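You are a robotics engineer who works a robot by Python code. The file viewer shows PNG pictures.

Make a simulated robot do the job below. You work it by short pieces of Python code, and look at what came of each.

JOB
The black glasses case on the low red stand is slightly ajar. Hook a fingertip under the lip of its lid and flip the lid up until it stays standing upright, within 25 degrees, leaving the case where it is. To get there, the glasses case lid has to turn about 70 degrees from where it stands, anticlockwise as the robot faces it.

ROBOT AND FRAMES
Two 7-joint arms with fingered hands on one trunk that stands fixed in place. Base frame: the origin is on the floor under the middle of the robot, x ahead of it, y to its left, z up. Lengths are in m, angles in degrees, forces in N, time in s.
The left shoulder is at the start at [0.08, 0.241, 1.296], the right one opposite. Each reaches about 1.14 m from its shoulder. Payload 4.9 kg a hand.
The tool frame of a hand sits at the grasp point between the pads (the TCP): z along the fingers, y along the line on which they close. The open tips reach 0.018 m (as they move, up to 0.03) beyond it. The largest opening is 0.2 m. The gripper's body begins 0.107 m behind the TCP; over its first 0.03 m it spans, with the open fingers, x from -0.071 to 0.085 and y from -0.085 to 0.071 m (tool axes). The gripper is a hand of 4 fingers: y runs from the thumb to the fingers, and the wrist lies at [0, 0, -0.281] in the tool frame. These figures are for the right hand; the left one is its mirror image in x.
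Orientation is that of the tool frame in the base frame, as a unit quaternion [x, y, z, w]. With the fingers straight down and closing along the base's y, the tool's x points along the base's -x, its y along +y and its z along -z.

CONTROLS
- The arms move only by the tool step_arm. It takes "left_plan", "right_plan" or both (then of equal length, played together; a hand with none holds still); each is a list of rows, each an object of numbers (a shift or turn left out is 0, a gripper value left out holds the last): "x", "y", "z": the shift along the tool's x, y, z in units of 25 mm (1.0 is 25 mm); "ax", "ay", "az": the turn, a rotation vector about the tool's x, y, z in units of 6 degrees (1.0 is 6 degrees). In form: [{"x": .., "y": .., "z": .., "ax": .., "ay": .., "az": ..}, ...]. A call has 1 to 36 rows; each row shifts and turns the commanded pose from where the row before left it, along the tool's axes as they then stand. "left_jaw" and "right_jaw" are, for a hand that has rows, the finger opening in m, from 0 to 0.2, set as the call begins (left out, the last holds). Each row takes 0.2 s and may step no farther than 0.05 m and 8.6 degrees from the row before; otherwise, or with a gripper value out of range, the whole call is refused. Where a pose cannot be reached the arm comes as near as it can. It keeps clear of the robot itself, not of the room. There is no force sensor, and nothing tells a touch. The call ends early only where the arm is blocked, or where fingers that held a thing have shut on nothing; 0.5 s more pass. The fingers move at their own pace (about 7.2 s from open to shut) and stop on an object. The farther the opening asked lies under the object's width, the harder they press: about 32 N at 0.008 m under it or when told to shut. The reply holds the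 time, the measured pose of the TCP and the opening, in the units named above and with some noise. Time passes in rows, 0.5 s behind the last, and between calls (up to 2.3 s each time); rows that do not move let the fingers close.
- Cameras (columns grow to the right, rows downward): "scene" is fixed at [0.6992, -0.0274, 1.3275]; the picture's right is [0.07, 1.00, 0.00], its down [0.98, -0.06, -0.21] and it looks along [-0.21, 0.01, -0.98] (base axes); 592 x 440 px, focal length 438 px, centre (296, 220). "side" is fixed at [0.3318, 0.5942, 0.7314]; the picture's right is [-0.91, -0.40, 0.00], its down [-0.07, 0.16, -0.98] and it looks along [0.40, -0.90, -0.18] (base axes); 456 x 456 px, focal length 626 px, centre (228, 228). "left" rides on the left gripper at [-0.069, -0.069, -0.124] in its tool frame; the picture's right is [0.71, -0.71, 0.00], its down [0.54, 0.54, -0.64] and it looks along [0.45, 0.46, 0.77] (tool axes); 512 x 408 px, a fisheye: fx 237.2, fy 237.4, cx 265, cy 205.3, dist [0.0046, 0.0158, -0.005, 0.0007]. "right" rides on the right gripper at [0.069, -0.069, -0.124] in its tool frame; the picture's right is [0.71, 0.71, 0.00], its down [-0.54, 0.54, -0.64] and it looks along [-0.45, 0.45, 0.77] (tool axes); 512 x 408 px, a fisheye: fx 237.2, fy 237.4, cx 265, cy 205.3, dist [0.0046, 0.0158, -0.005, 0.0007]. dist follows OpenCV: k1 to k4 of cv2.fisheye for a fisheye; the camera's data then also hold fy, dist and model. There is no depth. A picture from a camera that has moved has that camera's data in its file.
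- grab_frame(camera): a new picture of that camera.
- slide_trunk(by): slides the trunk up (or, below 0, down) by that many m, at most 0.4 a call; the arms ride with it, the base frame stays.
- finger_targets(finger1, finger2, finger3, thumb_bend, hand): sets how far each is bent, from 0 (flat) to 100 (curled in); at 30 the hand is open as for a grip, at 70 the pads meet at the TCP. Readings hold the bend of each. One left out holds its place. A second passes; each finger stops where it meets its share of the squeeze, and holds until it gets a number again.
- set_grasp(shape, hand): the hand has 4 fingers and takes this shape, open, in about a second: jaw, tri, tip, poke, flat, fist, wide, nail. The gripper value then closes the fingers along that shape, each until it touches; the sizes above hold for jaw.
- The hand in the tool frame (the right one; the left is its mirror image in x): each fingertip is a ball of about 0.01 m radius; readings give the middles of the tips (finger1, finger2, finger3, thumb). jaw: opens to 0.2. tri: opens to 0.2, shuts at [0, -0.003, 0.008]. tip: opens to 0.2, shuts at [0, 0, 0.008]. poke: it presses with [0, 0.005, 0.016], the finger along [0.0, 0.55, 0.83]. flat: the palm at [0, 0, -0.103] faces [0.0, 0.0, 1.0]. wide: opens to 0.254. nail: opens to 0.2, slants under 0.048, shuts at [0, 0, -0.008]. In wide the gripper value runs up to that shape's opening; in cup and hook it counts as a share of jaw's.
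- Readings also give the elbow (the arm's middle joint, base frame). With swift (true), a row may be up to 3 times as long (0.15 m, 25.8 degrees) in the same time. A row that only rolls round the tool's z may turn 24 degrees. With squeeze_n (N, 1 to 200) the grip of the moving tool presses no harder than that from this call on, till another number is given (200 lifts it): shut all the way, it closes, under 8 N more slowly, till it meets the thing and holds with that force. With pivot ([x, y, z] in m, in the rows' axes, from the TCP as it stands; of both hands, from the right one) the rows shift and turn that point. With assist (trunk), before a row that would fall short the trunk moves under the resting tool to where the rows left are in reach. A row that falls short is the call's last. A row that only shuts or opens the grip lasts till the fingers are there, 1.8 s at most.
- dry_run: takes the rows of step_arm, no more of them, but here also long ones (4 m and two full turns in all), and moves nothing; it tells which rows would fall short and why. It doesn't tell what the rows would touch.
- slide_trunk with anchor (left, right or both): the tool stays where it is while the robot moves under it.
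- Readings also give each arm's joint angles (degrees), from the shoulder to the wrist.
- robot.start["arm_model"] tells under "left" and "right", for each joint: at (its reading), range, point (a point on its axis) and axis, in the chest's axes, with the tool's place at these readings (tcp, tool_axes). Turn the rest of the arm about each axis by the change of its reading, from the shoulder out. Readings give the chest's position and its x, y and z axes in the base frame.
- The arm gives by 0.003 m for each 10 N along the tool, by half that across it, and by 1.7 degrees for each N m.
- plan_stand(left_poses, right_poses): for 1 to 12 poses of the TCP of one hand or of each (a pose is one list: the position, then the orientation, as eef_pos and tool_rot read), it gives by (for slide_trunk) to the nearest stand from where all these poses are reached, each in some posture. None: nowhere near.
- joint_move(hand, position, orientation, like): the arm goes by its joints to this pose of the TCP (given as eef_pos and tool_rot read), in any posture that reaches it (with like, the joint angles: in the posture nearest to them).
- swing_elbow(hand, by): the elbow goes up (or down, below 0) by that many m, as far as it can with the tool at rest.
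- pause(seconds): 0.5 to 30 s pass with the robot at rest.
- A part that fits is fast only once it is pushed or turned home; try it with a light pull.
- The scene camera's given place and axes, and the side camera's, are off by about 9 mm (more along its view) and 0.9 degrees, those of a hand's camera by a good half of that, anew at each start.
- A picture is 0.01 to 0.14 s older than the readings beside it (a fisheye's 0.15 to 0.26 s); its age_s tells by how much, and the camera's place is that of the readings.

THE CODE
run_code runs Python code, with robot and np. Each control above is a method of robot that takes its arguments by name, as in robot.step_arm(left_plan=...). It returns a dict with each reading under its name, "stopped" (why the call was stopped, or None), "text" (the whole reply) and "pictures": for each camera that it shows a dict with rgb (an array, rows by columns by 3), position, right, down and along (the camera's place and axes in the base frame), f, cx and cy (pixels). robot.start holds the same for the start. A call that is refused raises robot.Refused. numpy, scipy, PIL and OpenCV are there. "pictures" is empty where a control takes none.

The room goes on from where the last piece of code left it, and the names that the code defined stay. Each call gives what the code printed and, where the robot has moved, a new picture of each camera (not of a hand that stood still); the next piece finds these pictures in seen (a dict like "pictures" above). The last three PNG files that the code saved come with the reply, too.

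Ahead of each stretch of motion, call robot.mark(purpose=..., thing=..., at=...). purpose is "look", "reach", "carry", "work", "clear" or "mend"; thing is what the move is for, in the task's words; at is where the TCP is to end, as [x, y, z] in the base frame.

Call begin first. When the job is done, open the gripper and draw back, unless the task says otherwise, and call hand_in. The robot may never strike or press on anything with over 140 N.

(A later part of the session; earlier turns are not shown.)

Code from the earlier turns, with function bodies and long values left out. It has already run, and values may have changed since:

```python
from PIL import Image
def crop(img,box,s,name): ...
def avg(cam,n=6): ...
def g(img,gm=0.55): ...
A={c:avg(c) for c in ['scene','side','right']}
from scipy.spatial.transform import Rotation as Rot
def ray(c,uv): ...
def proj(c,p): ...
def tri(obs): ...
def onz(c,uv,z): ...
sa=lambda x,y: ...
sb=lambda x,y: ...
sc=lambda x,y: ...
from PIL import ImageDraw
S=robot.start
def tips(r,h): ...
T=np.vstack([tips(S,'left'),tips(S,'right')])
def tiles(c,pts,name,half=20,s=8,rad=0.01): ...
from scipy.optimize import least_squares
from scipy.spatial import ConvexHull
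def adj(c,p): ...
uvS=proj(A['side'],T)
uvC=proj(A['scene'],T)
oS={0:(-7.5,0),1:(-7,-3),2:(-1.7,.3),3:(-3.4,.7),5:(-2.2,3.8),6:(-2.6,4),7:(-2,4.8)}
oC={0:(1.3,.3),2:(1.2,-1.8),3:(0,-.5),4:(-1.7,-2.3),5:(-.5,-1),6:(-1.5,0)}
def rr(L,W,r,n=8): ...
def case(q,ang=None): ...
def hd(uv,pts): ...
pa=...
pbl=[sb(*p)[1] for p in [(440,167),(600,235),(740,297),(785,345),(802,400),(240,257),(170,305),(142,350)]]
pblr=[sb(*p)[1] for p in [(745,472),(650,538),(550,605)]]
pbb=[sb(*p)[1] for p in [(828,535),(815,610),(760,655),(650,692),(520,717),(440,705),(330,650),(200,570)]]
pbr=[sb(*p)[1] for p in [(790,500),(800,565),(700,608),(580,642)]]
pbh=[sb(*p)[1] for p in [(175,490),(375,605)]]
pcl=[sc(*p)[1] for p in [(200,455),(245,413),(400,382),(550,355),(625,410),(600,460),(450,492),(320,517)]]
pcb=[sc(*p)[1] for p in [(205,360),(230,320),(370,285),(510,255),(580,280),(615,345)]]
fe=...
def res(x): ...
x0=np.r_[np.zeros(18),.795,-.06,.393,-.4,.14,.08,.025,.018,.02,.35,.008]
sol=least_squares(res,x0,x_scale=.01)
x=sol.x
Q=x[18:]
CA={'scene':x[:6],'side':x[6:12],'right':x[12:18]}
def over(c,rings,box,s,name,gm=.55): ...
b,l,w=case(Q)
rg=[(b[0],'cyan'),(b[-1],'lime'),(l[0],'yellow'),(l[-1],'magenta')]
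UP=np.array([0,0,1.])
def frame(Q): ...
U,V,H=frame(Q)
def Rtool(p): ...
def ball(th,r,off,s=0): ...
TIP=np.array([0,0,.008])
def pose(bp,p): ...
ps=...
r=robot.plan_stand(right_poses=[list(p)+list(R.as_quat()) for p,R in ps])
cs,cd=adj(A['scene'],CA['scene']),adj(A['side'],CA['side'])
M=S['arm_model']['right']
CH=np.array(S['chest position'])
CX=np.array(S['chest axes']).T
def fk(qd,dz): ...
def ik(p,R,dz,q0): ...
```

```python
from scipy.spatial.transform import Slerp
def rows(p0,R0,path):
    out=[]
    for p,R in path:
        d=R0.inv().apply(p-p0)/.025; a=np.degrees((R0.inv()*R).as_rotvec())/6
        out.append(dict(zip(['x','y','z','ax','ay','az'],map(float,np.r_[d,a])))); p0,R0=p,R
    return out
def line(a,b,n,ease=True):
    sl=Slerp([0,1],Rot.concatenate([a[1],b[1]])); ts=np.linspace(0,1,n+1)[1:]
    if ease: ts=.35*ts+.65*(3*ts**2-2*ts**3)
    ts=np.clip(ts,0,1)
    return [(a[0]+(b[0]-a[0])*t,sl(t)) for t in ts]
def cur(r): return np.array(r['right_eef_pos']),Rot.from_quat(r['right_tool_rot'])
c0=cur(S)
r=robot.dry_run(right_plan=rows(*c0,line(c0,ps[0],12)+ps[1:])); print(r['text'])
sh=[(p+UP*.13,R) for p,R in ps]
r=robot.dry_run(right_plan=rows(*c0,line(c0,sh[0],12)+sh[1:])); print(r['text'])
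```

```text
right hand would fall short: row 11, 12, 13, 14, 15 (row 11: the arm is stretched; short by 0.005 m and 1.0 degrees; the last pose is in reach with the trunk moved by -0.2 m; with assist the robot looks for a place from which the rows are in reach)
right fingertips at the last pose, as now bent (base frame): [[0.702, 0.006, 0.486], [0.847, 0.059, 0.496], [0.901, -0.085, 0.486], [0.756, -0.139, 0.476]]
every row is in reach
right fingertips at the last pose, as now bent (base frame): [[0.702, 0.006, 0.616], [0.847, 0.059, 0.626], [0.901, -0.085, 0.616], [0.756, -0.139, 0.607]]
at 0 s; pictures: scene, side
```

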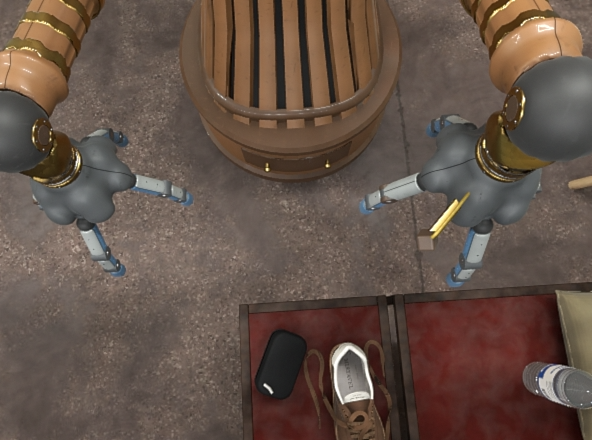

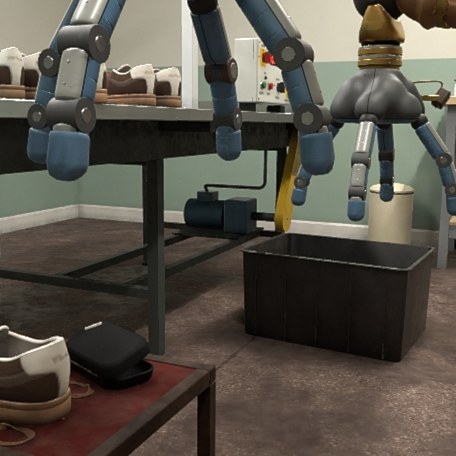

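```python
robot.mark(purpose='reach',thing='lip of the glasses case lid',at=[float(a) for a in ps[0][0]])
r=robot.slide_trunk(by=-.13); print(r['stopped'])
r=robot.set_grasp(shape='poke',hand='right'); print(r['text'])
```

```text
None
clock: 3.8
left_eef_pos: [0.5537, 0.1948, 0.5812]
left_tool_rot: [0.0, 1.0, 0.0, -0.001]
left_opening: 0.1999
left_shape: jaw
left_bend: [30.0, 30.0, 30.0, 30.0]
left_fingertips: [[-0.1098, 0.0007, 0.0076], [-0.0002, 0.111, 0.0083], [0.1105, -0.0001, 0.0084], [0.0001, -0.11, 0.0086]]
left_joint angles: [-4.0, 5.4, -1.6, 110.0, 0.1, -115.3, 95.7]
left_elbow: [0.1649, 0.2358, 0.7255]
right_eef_pos: [0.5011, -0.3052, 0.4929]
right_tool_rot: [0.0, 1.0, -0.001, -0.001]
right_opening: 0.0
right_shape: poke
right_bend: [75.0, 75.0, 74.0, 81.0]
right_fingertips: [[0.0314, 0.0001, -0.0339], [0.0003, 0.0332, -0.0371], [-0.0333, 0.0, -0.0344], [-0.0001, 0.0065, 0.0044]]
right_joint angles: [0.7, -3.6, 7.7, 107.4, 0.5, -103.7, -98.2]
right_elbow: [0.0958, -0.2468, 0.7148]
trunk travel left (down, up): [-0.184, 0.656]
chest position: [0.003, -0.0002, 1.1655]
chest axes: [[1.0, 0.0, -0.0028], [0.0, 1.0, 0.0003], [0.0028, -0.0003, 1.0]]
at 4 s; pictures: scene, right, left, side
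```

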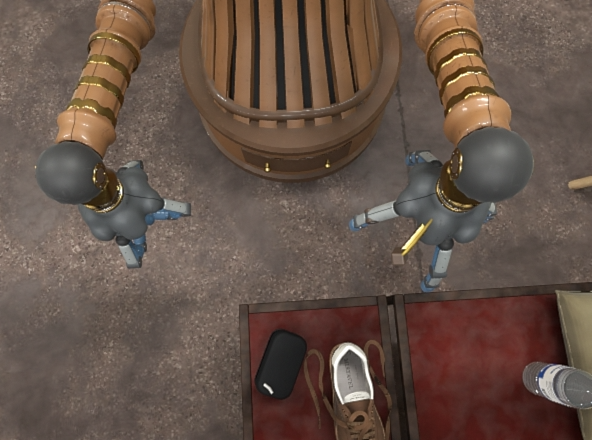

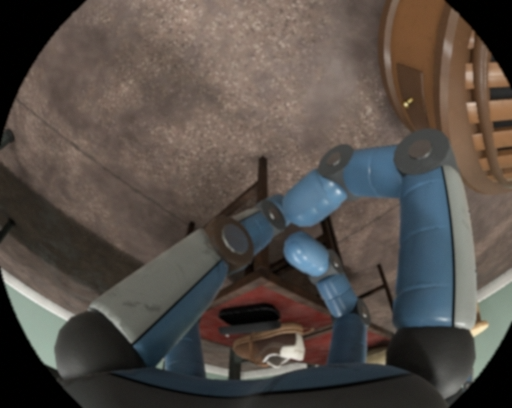

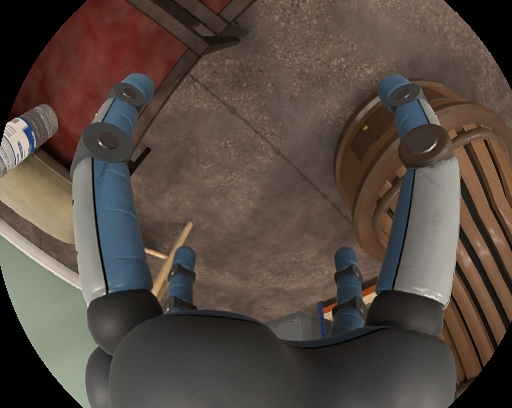

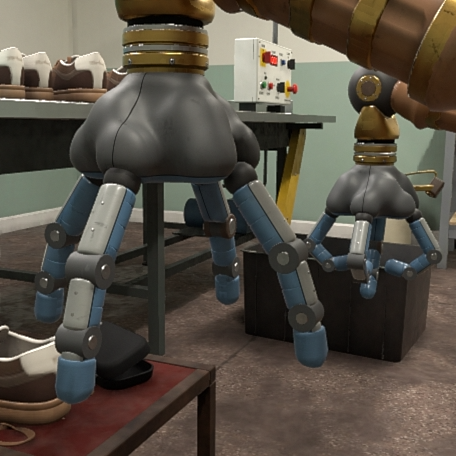

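```python
B={c:avg(c) for c in ['scene','side','right']}
r1=robot.grab_frame(camera='right'); print(r1['text'])
crop(g(B['side']['rgb'],.7),(290,160,456,320),6,'a.png')
crop(g(B['right']['rgb'],.7),(0,100,512,408),2,'b.png')
p0,R0=cur(r)
cr=adj(B['right'],np.zeros(6)); cd=adj(B['side'],CA['side'])
def inplane(c,uv,ax):
    o,d=ray(c,uv); o=R0.inv().apply(o-p0); d=R0.inv().apply(d); k,val=ax
    return o+d*(val-o[k])/d[k]
print('f1 knuckle',inplane(cr,(420,151),(1,-.012)),'f1 dist',inplane(cr,(336,160),(1,-.011)))
print('th knuckle',inplane(cr,(234,239),(0,.012)),'th dist',inplane(cr,(272,214),(0,.011)),'th base',inplane(cr,(100,350),(0,0)))
print('side f1 knuckle',inplane(cd,(434,256),(1,.012)),inplane(cd,(409,271),(1,.011)))
print('side f3 knuckle',inplane(cd,(312,248),(1,.012)),inplane(cd,(329,265),(1,.011)))
over(B['right'],rg,(190,260,320,370),8,'c.png')
```

```text
taken
f1 knuckle [ 0.0858 -0.012  -0.0598] f1 dist [ 0.0562 -0.011  -0.0306]
th knuckle [ 0.012  -0.0301 -0.0621] th dist [ 0.011  -0.0065 -0.0284] th base [ 0.     -0.0606 -0.1143]
side f1 knuckle [ 0.0894  0.012  -0.0533] [ 0.0572  0.011  -0.0289]
side f3 knuckle [-0.083   0.012  -0.0504] [-0.0569  0.011  -0.0269]
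at 4 s; pictures: a.png, b.png, c.png
```

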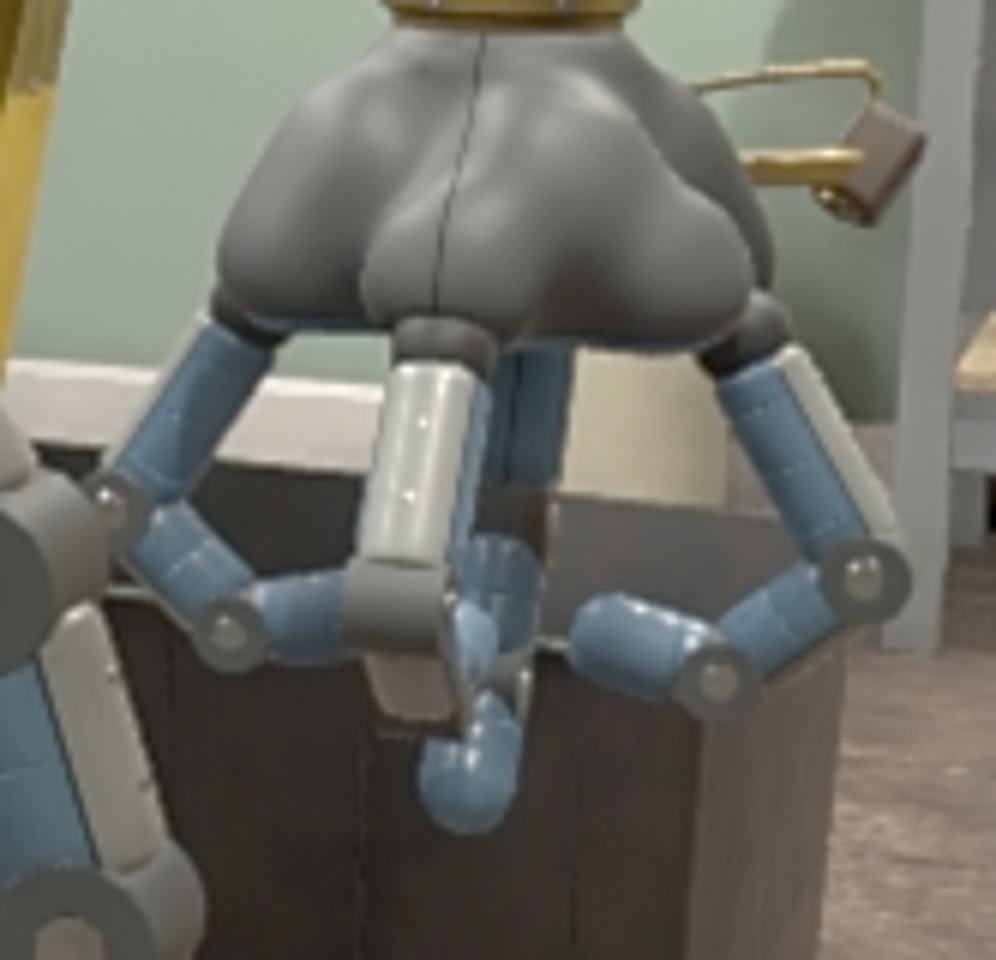

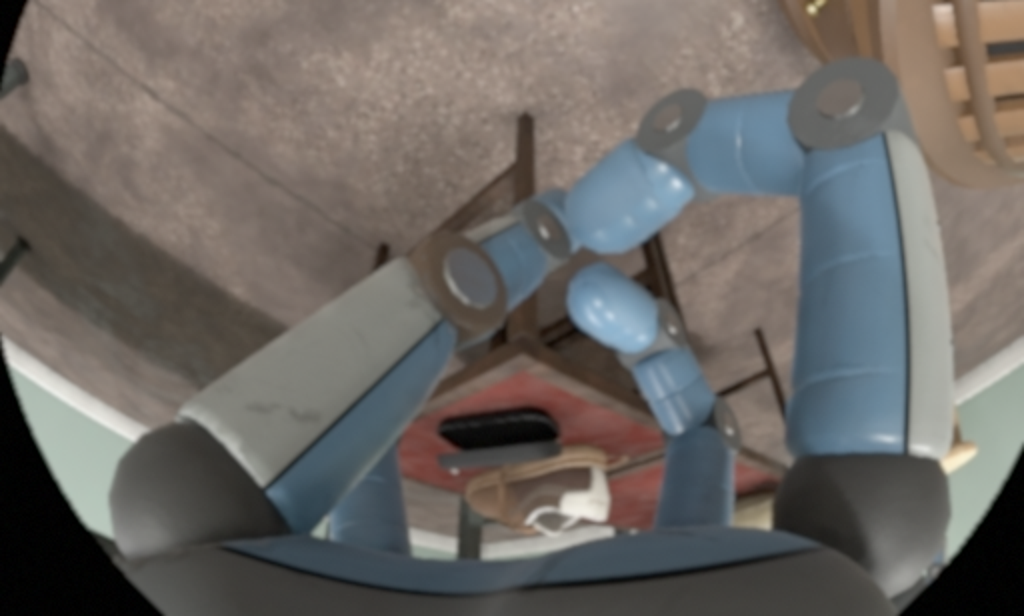

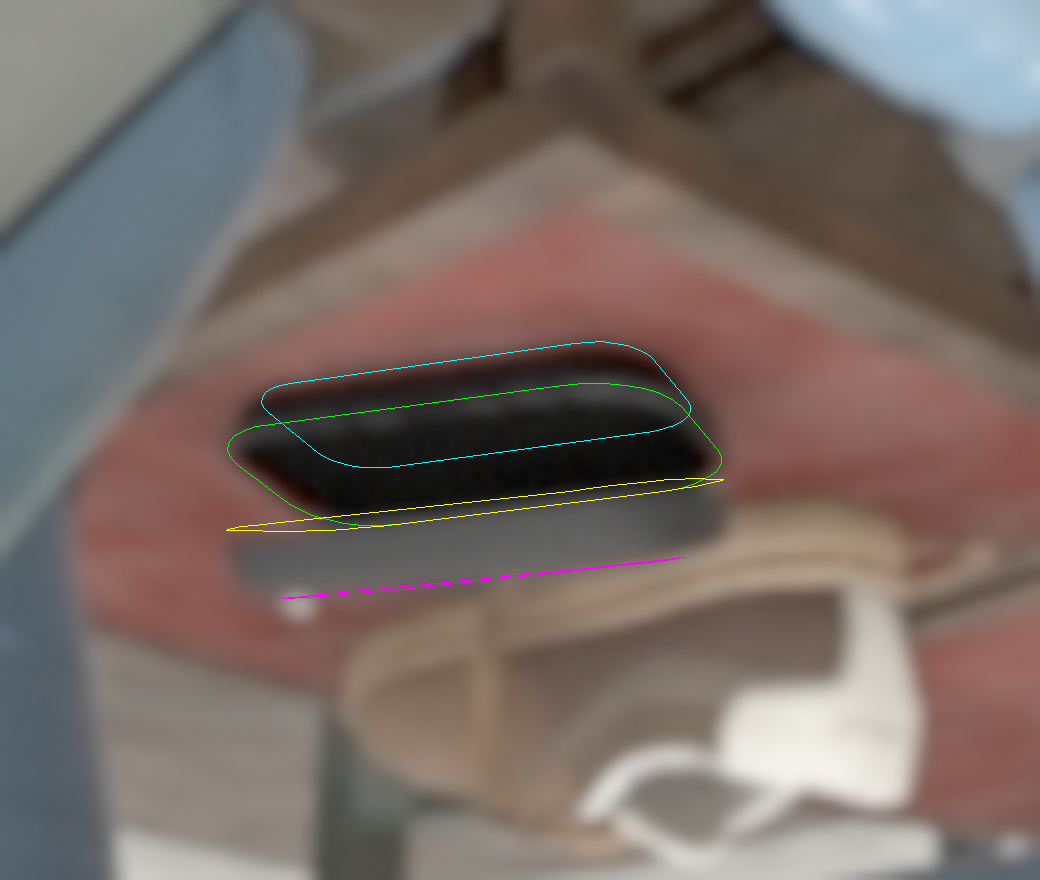

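```python
TIP=np.array([0,.006,.0048])
bin_=ball(20.7,.068,.0115)
dirin=V*np.cos(np.radians(12))-UP*np.sin(np.radians(12))
pre=pose(bin_-dirin*.04,42)
c0=cur(r); pl=rows(*c0,line(c0,pre,13))
d=robot.dry_run(right_plan=pl); print(d['text'],bin_-dirin*.04)
if 'every row' in d['text']:
    robot.mark(purpose='reach',thing='lip of the glasses case lid',at=[float(a) for a in pre[0]])
    r2=robot.step_arm(right_plan=pl); print(r2['text'],r2['stopped'],pre[0],pre[1].as_quat())
    C2={c:avg(c) for c in ['scene','side','right']}
    def circ(c,p,rad=.0105):
        d=p-c['position']; d/=np.linalg.norm(d); a=np.cross(d,[.3,.2,.9]); a/=np.linalg.norm(a); b=np.cross(d,a)
        return np.array([p+rad*(a*np.cos(t)+b*np.sin(t)) for t in np.linspace(0,2*np.pi,30)])
    def show(C,r,th=None,boxr=(100,60,420,300)):
        b,l,w=case(Q,None if th is None else np.radians(th)); rg=[(b[0],'cyan'),(b[-1],'lime'),(l[0],'yellow'),(l[-1],'magenta')]
        t=tips(r,'right')[3]
        for k,box,s,n in [('scene',(220,300,340,420),8,'a.png'),('side',(50,280,200,410),7,'b.png'),('right',boxr,4,'c.png')]:
            c=adj(C[k],CA[k]) if k!='right' else C[k]
            over(c,rg+[(circ(c,t),'red')],box,s,n)
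    show(C2,r2)
```

```text
every row is in reach
right fingertips at the last pose, as now bent (base frame): [[0.718, -0.147, 0.46], [0.755, -0.141, 0.488], [0.777, -0.174, 0.461], [0.76, -0.13, 0.439]] [ 0.7613 -0.129   0.4379]
clock: 7.5
left_eef_pos: [0.5537, 0.1949, 0.5803]
left_tool_rot: [0.0, 1.0, 0.0, -0.001]
left_opening: 0.1999
left_shape: jaw
left_bend: [30.0, 30.0, 30.0, 30.0]
left_fingertips: [[-0.1098, 0.0007, 0.0076], [-0.0002, 0.111, 0.0083], [0.1105, -0.0001, 0.0084], [0.0001, -0.11, 0.0086]]
left_joint angles: [-4.0, 5.3, -1.7, 110.1, 0.1, -115.3, 95.7]
left_elbow: [0.1621, 0.2346, 0.7264]
right_eef_pos: [0.7559, -0.1371, 0.4384]
right_tool_rot: [0.193, 0.893, 0.398, 0.084]
right_opening: 0.0
right_shape: poke
right_bend: [75.0, 75.0, 75.0, 81.0]
right_fingertips: [[0.0337, 0.0002, -0.0382], [0.0001, 0.0344, -0.0381], [-0.0346, -0.0012, -0.0387], [-0.0003, 0.0, 0.009]]
right_joint angles: [0.2, 22.0, 13.7, 54.9, 44.8, -71.6, -92.2]
right_elbow: [0.287, -0.251, 0.7677]
right joints allow a turn about the tool's z of: [310.0, -80.0]
trunk travel left (down, up): [-0.184, 0.656]
chest position: [0.0042, -0.0006, 1.1651]
chest axes: [[1.0, 0.0, -0.0037], [0.0, 1.0, 0.0002], [0.0037, -0.0002, 1.0]] None [ 0.7582 -0.1359  0.4366] [0.1939 0.8927 0.3975 0.0863]
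at 8 s; pictures: scene, right, side, a.png, b.png, c.png
```

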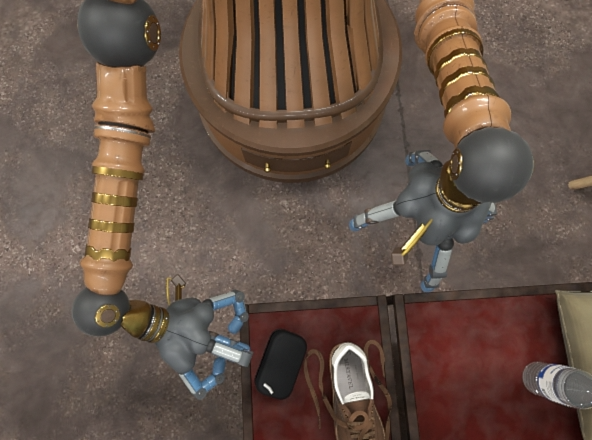

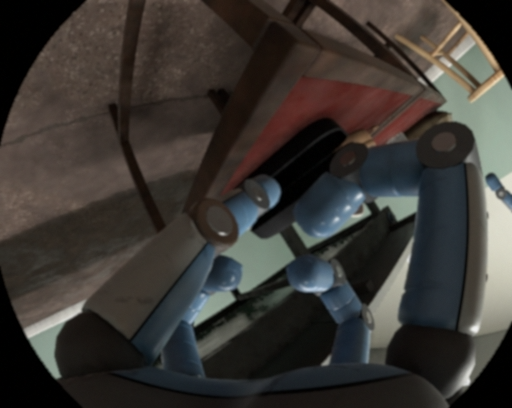

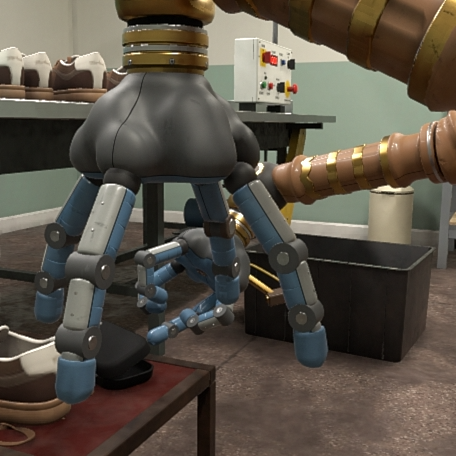

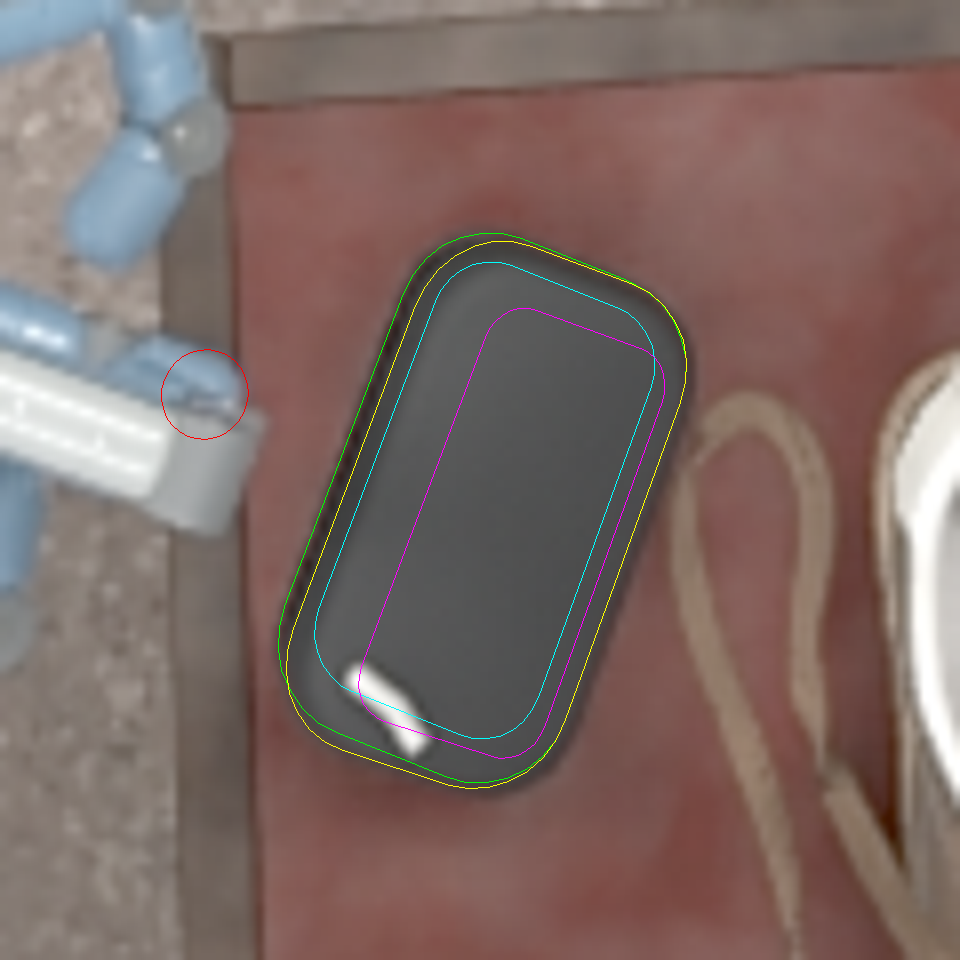

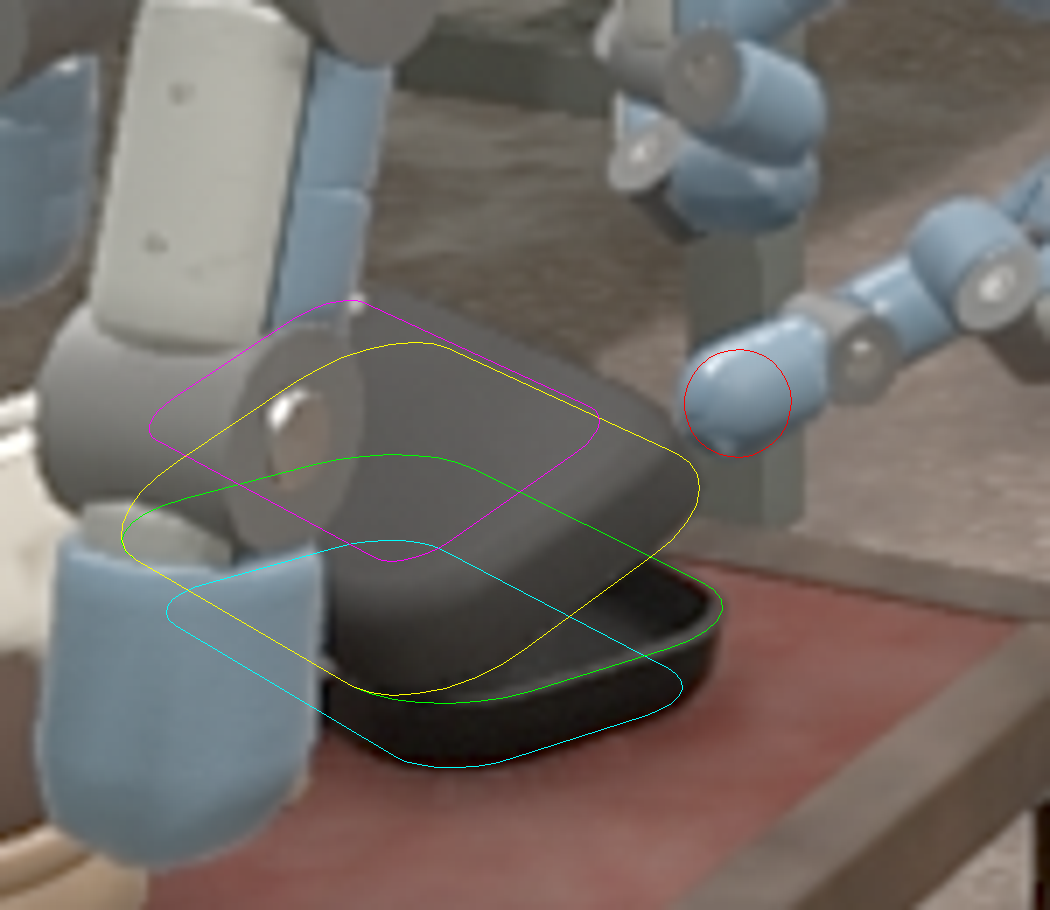

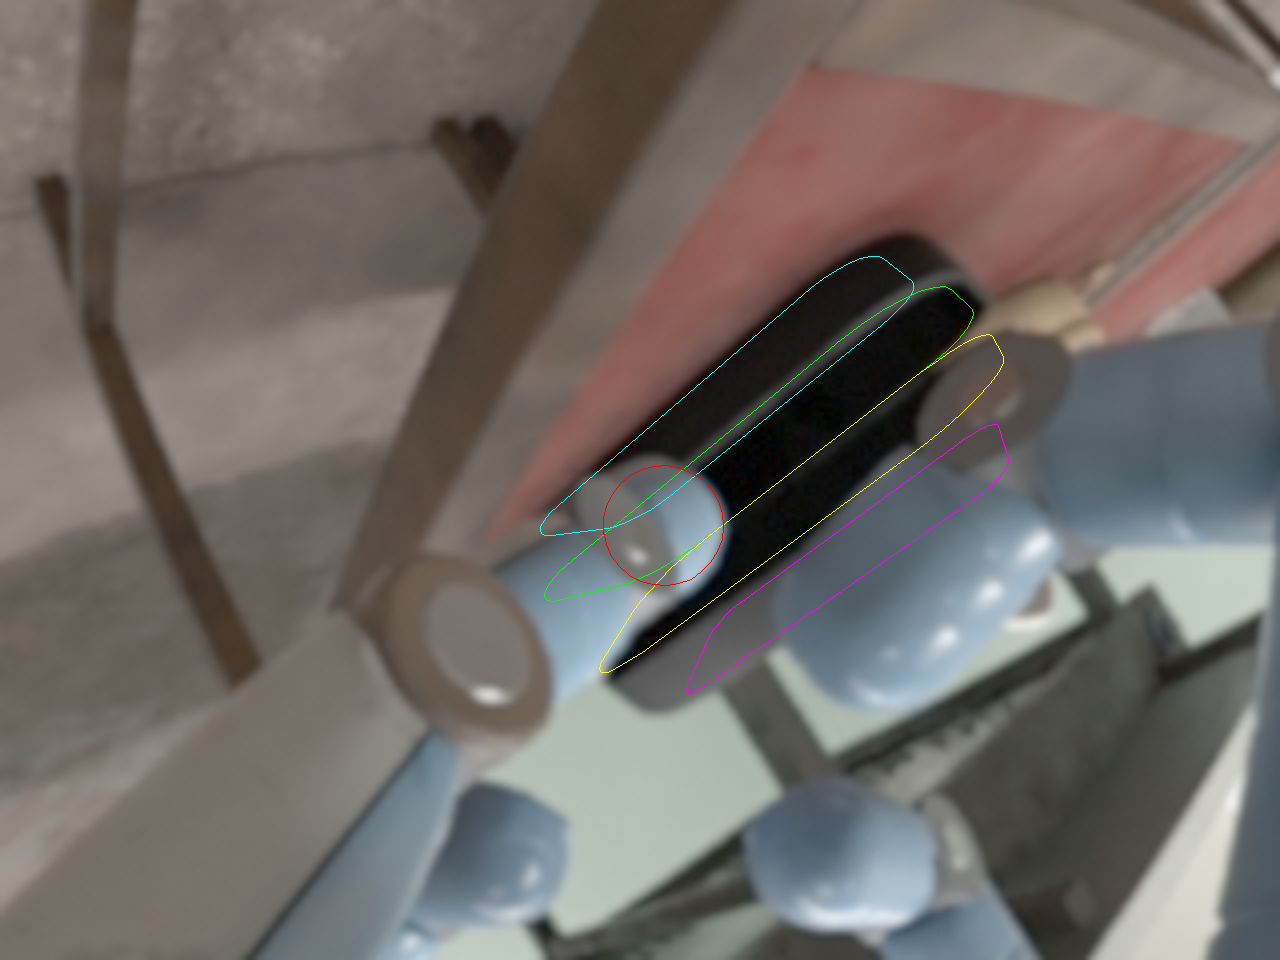

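```python
TIP=np.array([0,0,.009])
pitch=lambda th:45+(th-21)*45/71
arc=lambda th,r=.066,off=.0105:pose(ball(th,r,off),pitch(th))
c0=cur(r2); c0=((c0[0]+np.array([.7569,-.1369,.4377]))/2,pre[1])
ins=pose(ball(20.7,.066,.0115),45)
path=line(c0,ins,8)+[arc(t) for t in [22.5,25,28,31.5,35,38.5,42,45]]
robot.mark(purpose='work',thing='glasses case lid',at=[float(a) for a in path[-1][0]])
r3=robot.step_arm(right_plan=rows(*c0,path)); cmd=path[-1]
print(r3['stopped'],r3['right_eef_pos'],cmd[0],r3['right_fingertips'])
C3={c:avg(c) for c in ['scene','side','right']}; show(C3,r3,45)
```

```text
None [0.7832, -0.0859, 0.4629] [ 0.7813 -0.0852  0.4633] [[0.0337, 0.0002, -0.0382], [0.0001, 0.0344, -0.0381], [-0.0346, -0.0012, -0.0387], [-0.0003, 0.0, 0.009]]
at 11 s; pictures: scene, right, side, a.png, b.png, c.png
```

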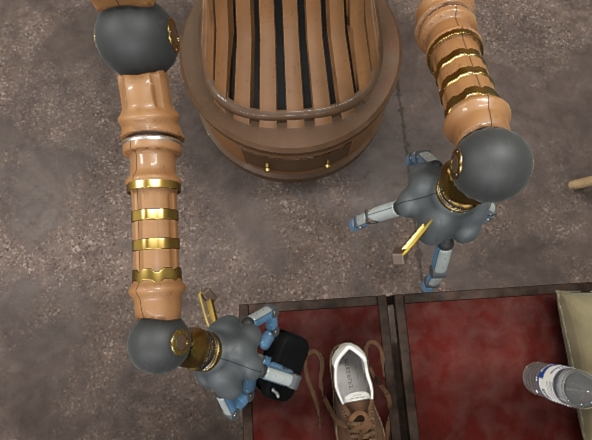

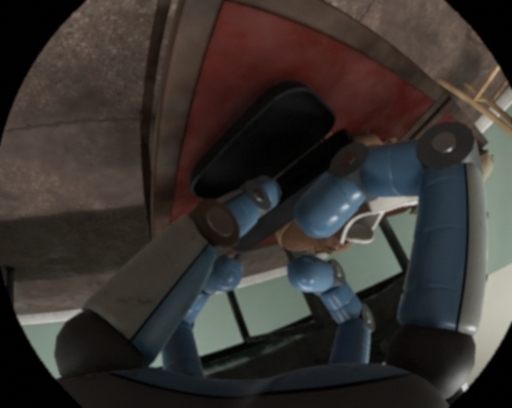

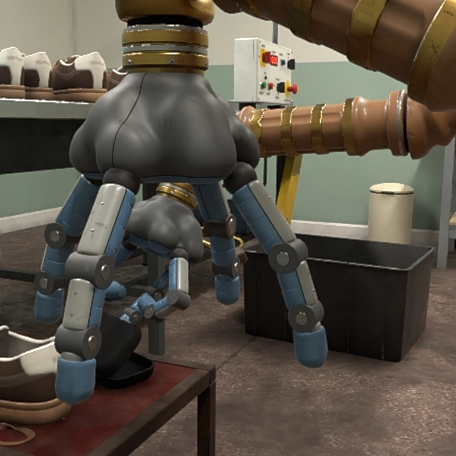

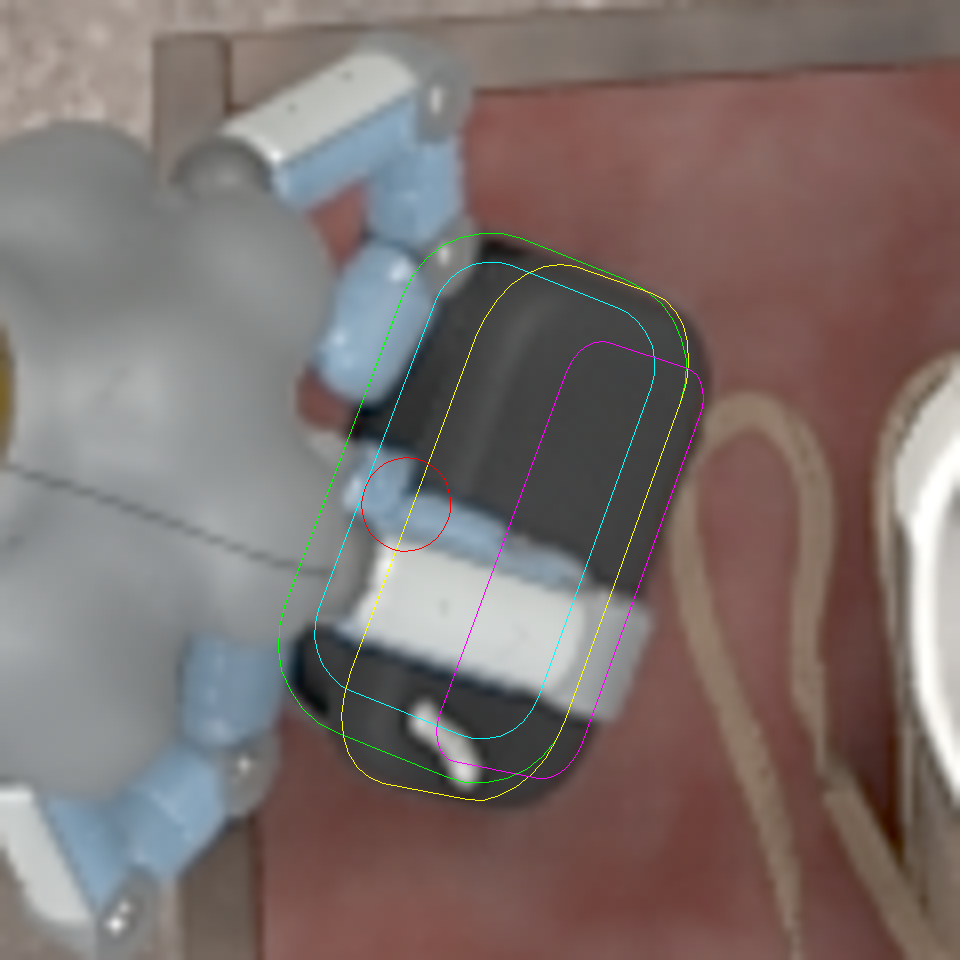

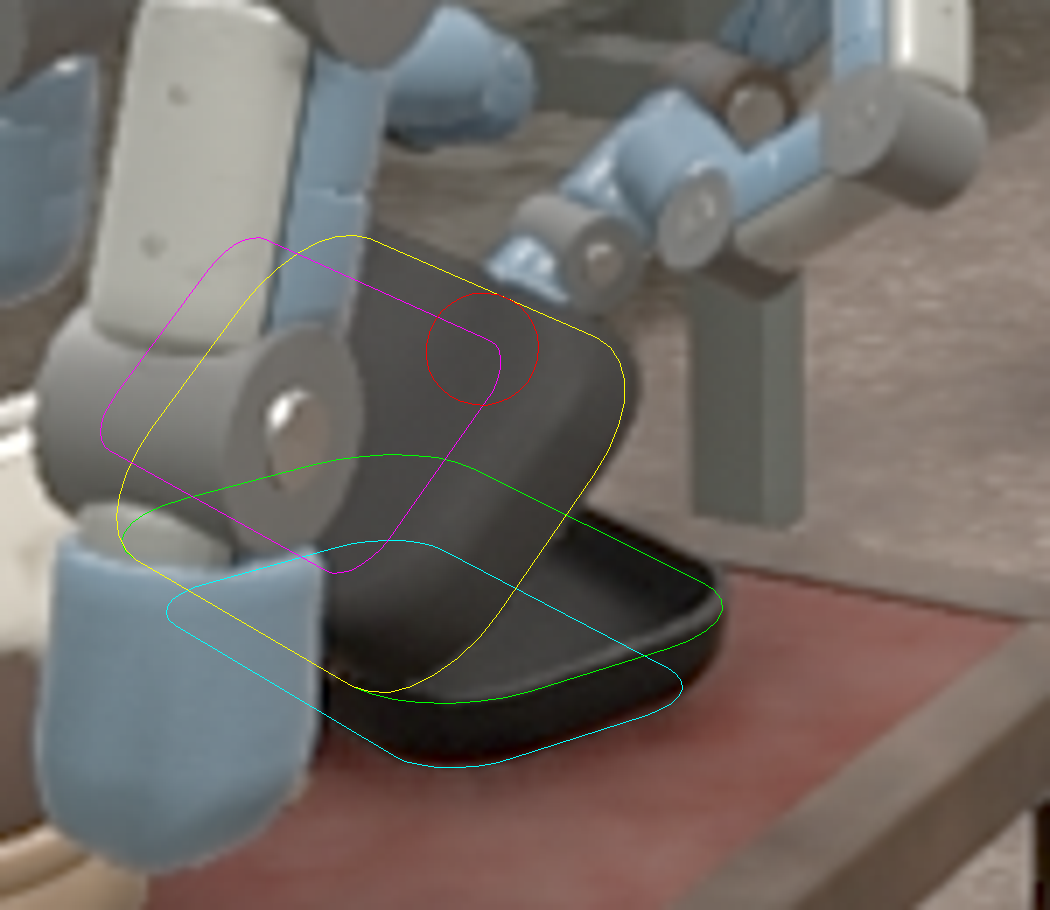

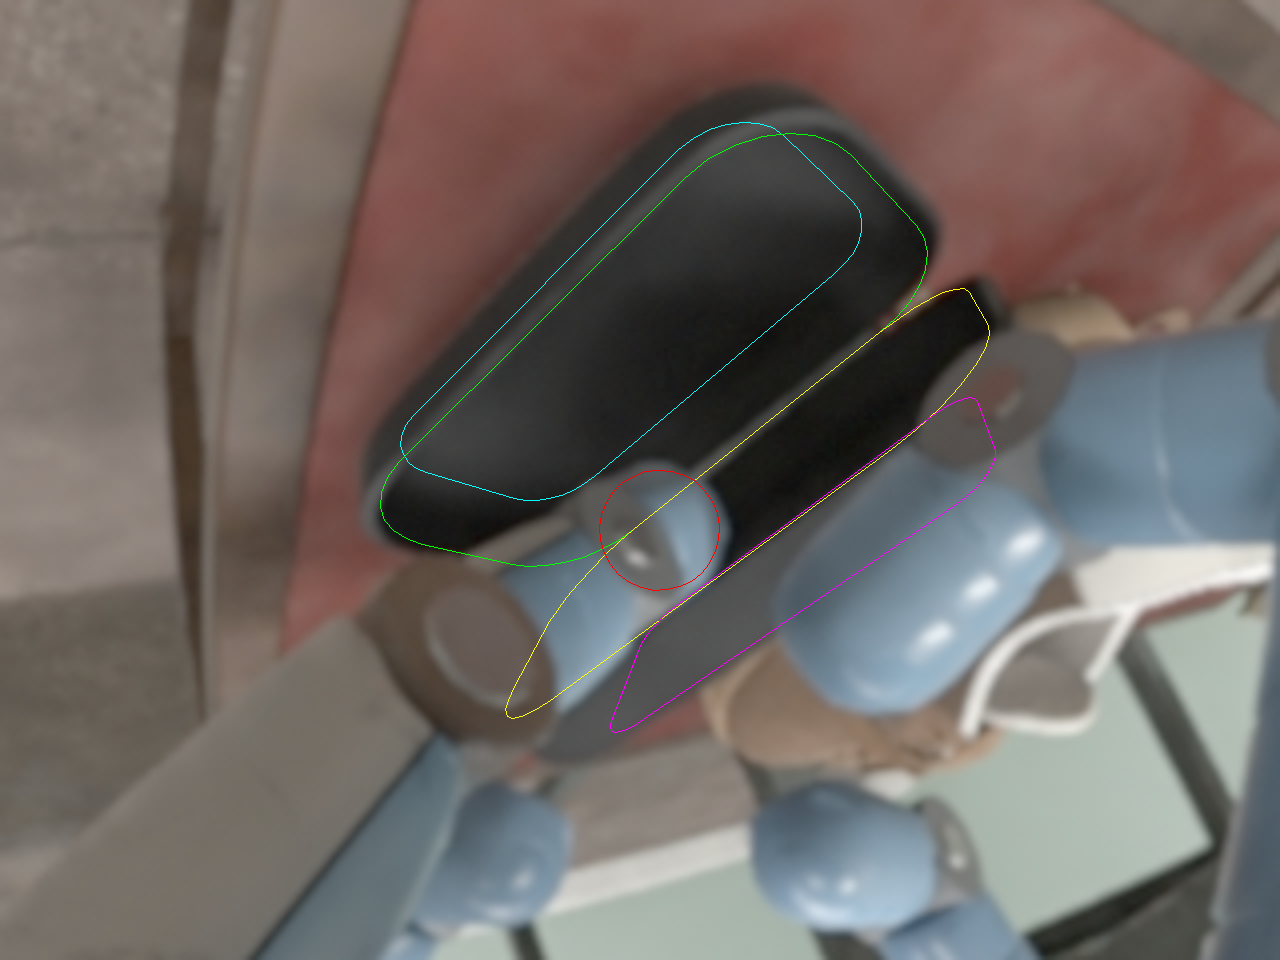

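```python
def pair(imgs,box,s,name,gm=.45):
    ims=[Image.fromarray(g(i,gm)).crop(box) for i in imgs]; ims=[i.resize((i.width*s,i.height*s),Image.BICUBIC) for i in ims]
    o=Image.new('RGB',(ims[0].width*len(ims),ims[0].height))
    for k,i in enumerate(ims):
        d=ImageDraw.Draw(i)
        for X in range(0,i.width,10*s):
            for Y in range(0,i.height,10*s): d.ellipse((X-1,Y-1,X+1,Y+1),fill='yellow')
        o.paste(i,(k*i.width,0))
    o.save(name)
pair([C2['side']['rgb'],C3['side']['rgb']],(90,330,165,400),10,'a.png')
pair([C2['scene']['rgb'],C3['scene']['rgb']],(245,320,320,410),10,'b.png')
crop(g(C3['right']['rgb'],.45),(150,0,450,280),4,'c.png')
print(r3['text']); print({k:v for k,v in C3['right'].items() if k!='rgb'})
```

```text
clock: 11.1
left_eef_pos: [0.5537, 0.195, 0.5803]
left_tool_rot: [0.0, 1.0, 0.0, -0.001]
left_opening: 0.1999
left_shape: jaw
left_bend: [30.0, 30.0, 30.0, 30.0]
left_fingertips: [[-0.1098, 0.0007, 0.0076], [-0.0002, 0.111, 0.0083], [0.1105, -0.0001, 0.0084], [0.0001, -0.11, 0.0086]]
left_joint angles: [-4.0, 5.3, -1.7, 110.1, 0.1, -115.3, 95.7]
left_elbow: [0.1621, 0.2346, 0.7264]
right_eef_pos: [0.7832, -0.0859, 0.4629]
right_tool_rot: [0.206, 0.944, 0.253, 0.058]
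right_opening: 0.0
right_shape: poke
right_bend: [75.0, 75.0, 75.0, 79.0]
right_fingertips: [[0.0337, 0.0002, -0.0382], [0.0001, 0.0344, -0.0381], [-0.0346, -0.0012, -0.0387], [-0.0003, 0.0, 0.009]]
right_joint angles: [-6.3, 26.1, 6.4, 59.5, 25.3, -73.1, -70.1]
right_elbow: [0.3117, -0.2185, 0.7811]
right joints allow a turn about the tool's z of: [290.0, -110.0]
trunk travel left (down, up): [-0.184, 0.656]
chest position: [0.0044, -0.0002, 1.1651]
chest axes: [[1.0, -0.0001, -0.0039], [0.0001, 1.0, -0.0001], [0.0039, 0.0001, 1.0]]
{'position': array([ 0.6679, -0.1677,  0.5346]), 'right': array([-0.3895,  0.8522,  0.3492]), 'down': array([ 0.5489, -0.0896,  0.831 ]), 'along': array([ 0.7395,  0.5155, -0.4329]), 'f': 237.2, 'cx': 265.0, 'cy': 205.3, 'fy': 237.4, 'dist': array([ 0.0046,  0.0158, -0.005 ,  0.0007]), 'model': 'fisheye', 'age_s': 0.229}
at 11 s; pictures: a.png, b.png, c.png
```

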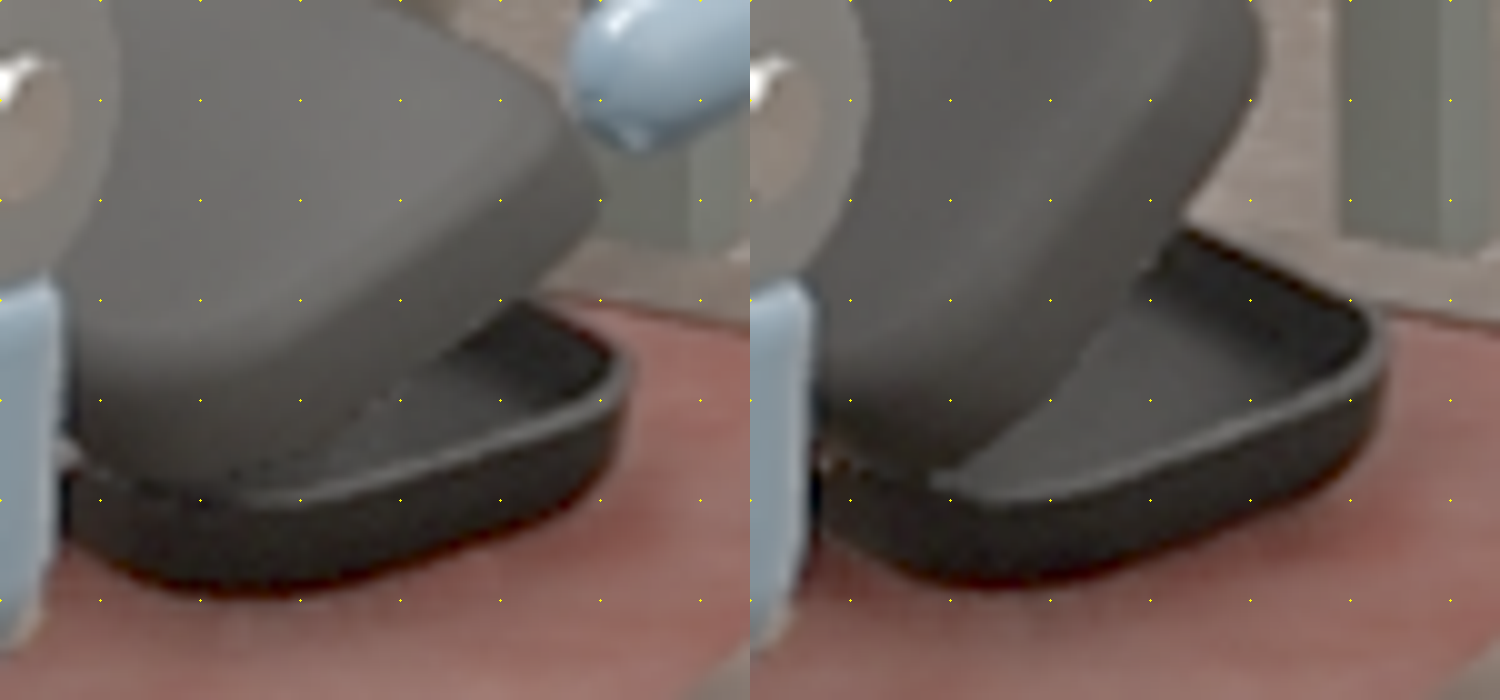

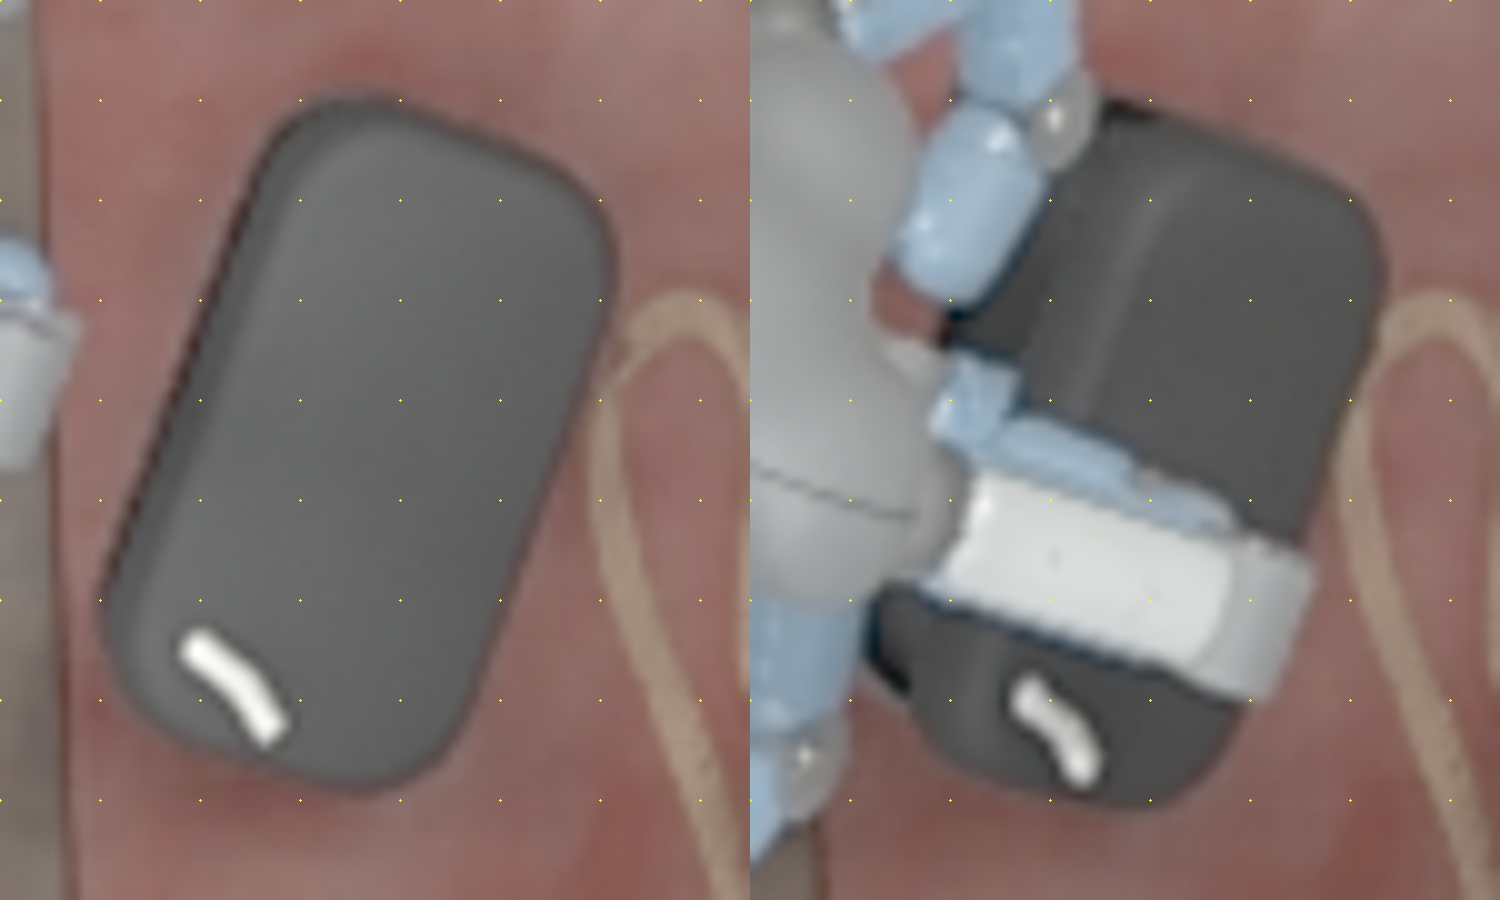

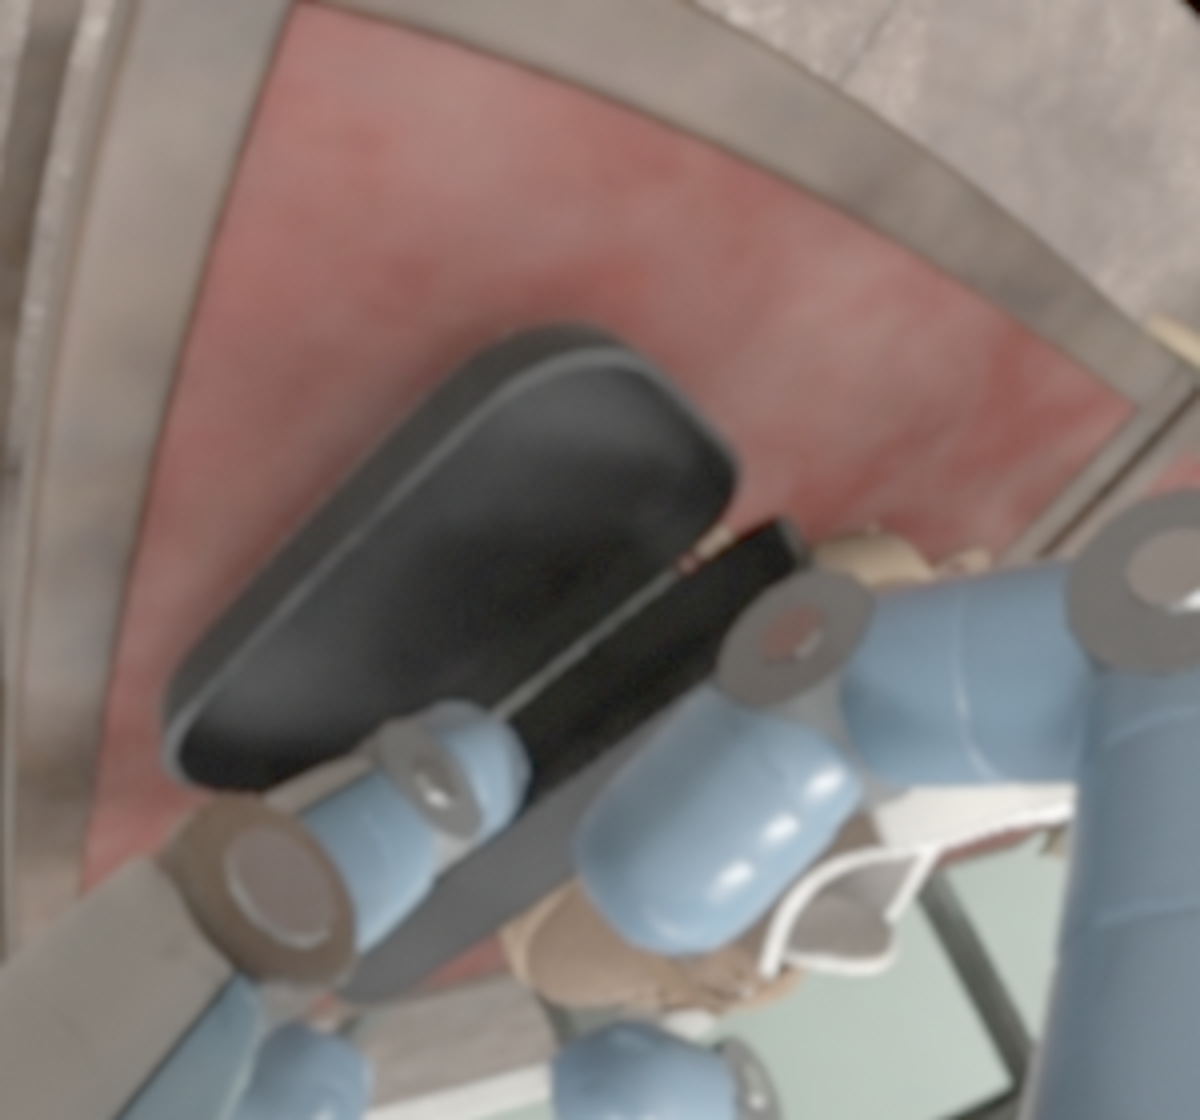

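```python
C3b={c:avg(c) for c in ['scene','side','right']}
pair([C3['side']['rgb'],C3b['side']['rgb']],(90,310,165,400),10,'a.png')
pair([C3['right']['rgb'],C3b['right']['rgb']],(180,60,370,260),4,'b.png')
print({k:v for k,v in C3b['right'].items() if k!='rgb'})
```

```text
{'position': array([ 0.6679, -0.1677,  0.5346]), 'right': array([-0.3895,  0.8522,  0.3492]), 'down': array([ 0.5489, -0.0896,  0.831 ]), 'along': array([ 0.7395,  0.5155, -0.4329]), 'f': 237.2, 'cx': 265.0, 'cy': 205.3, 'fy': 237.4, 'dist': array([ 0.0046,  0.0158, -0.005 ,  0.0007]), 'model': 'fisheye', 'age_s': 0.229}
at 11 s; pictures: a.png, b.png
```

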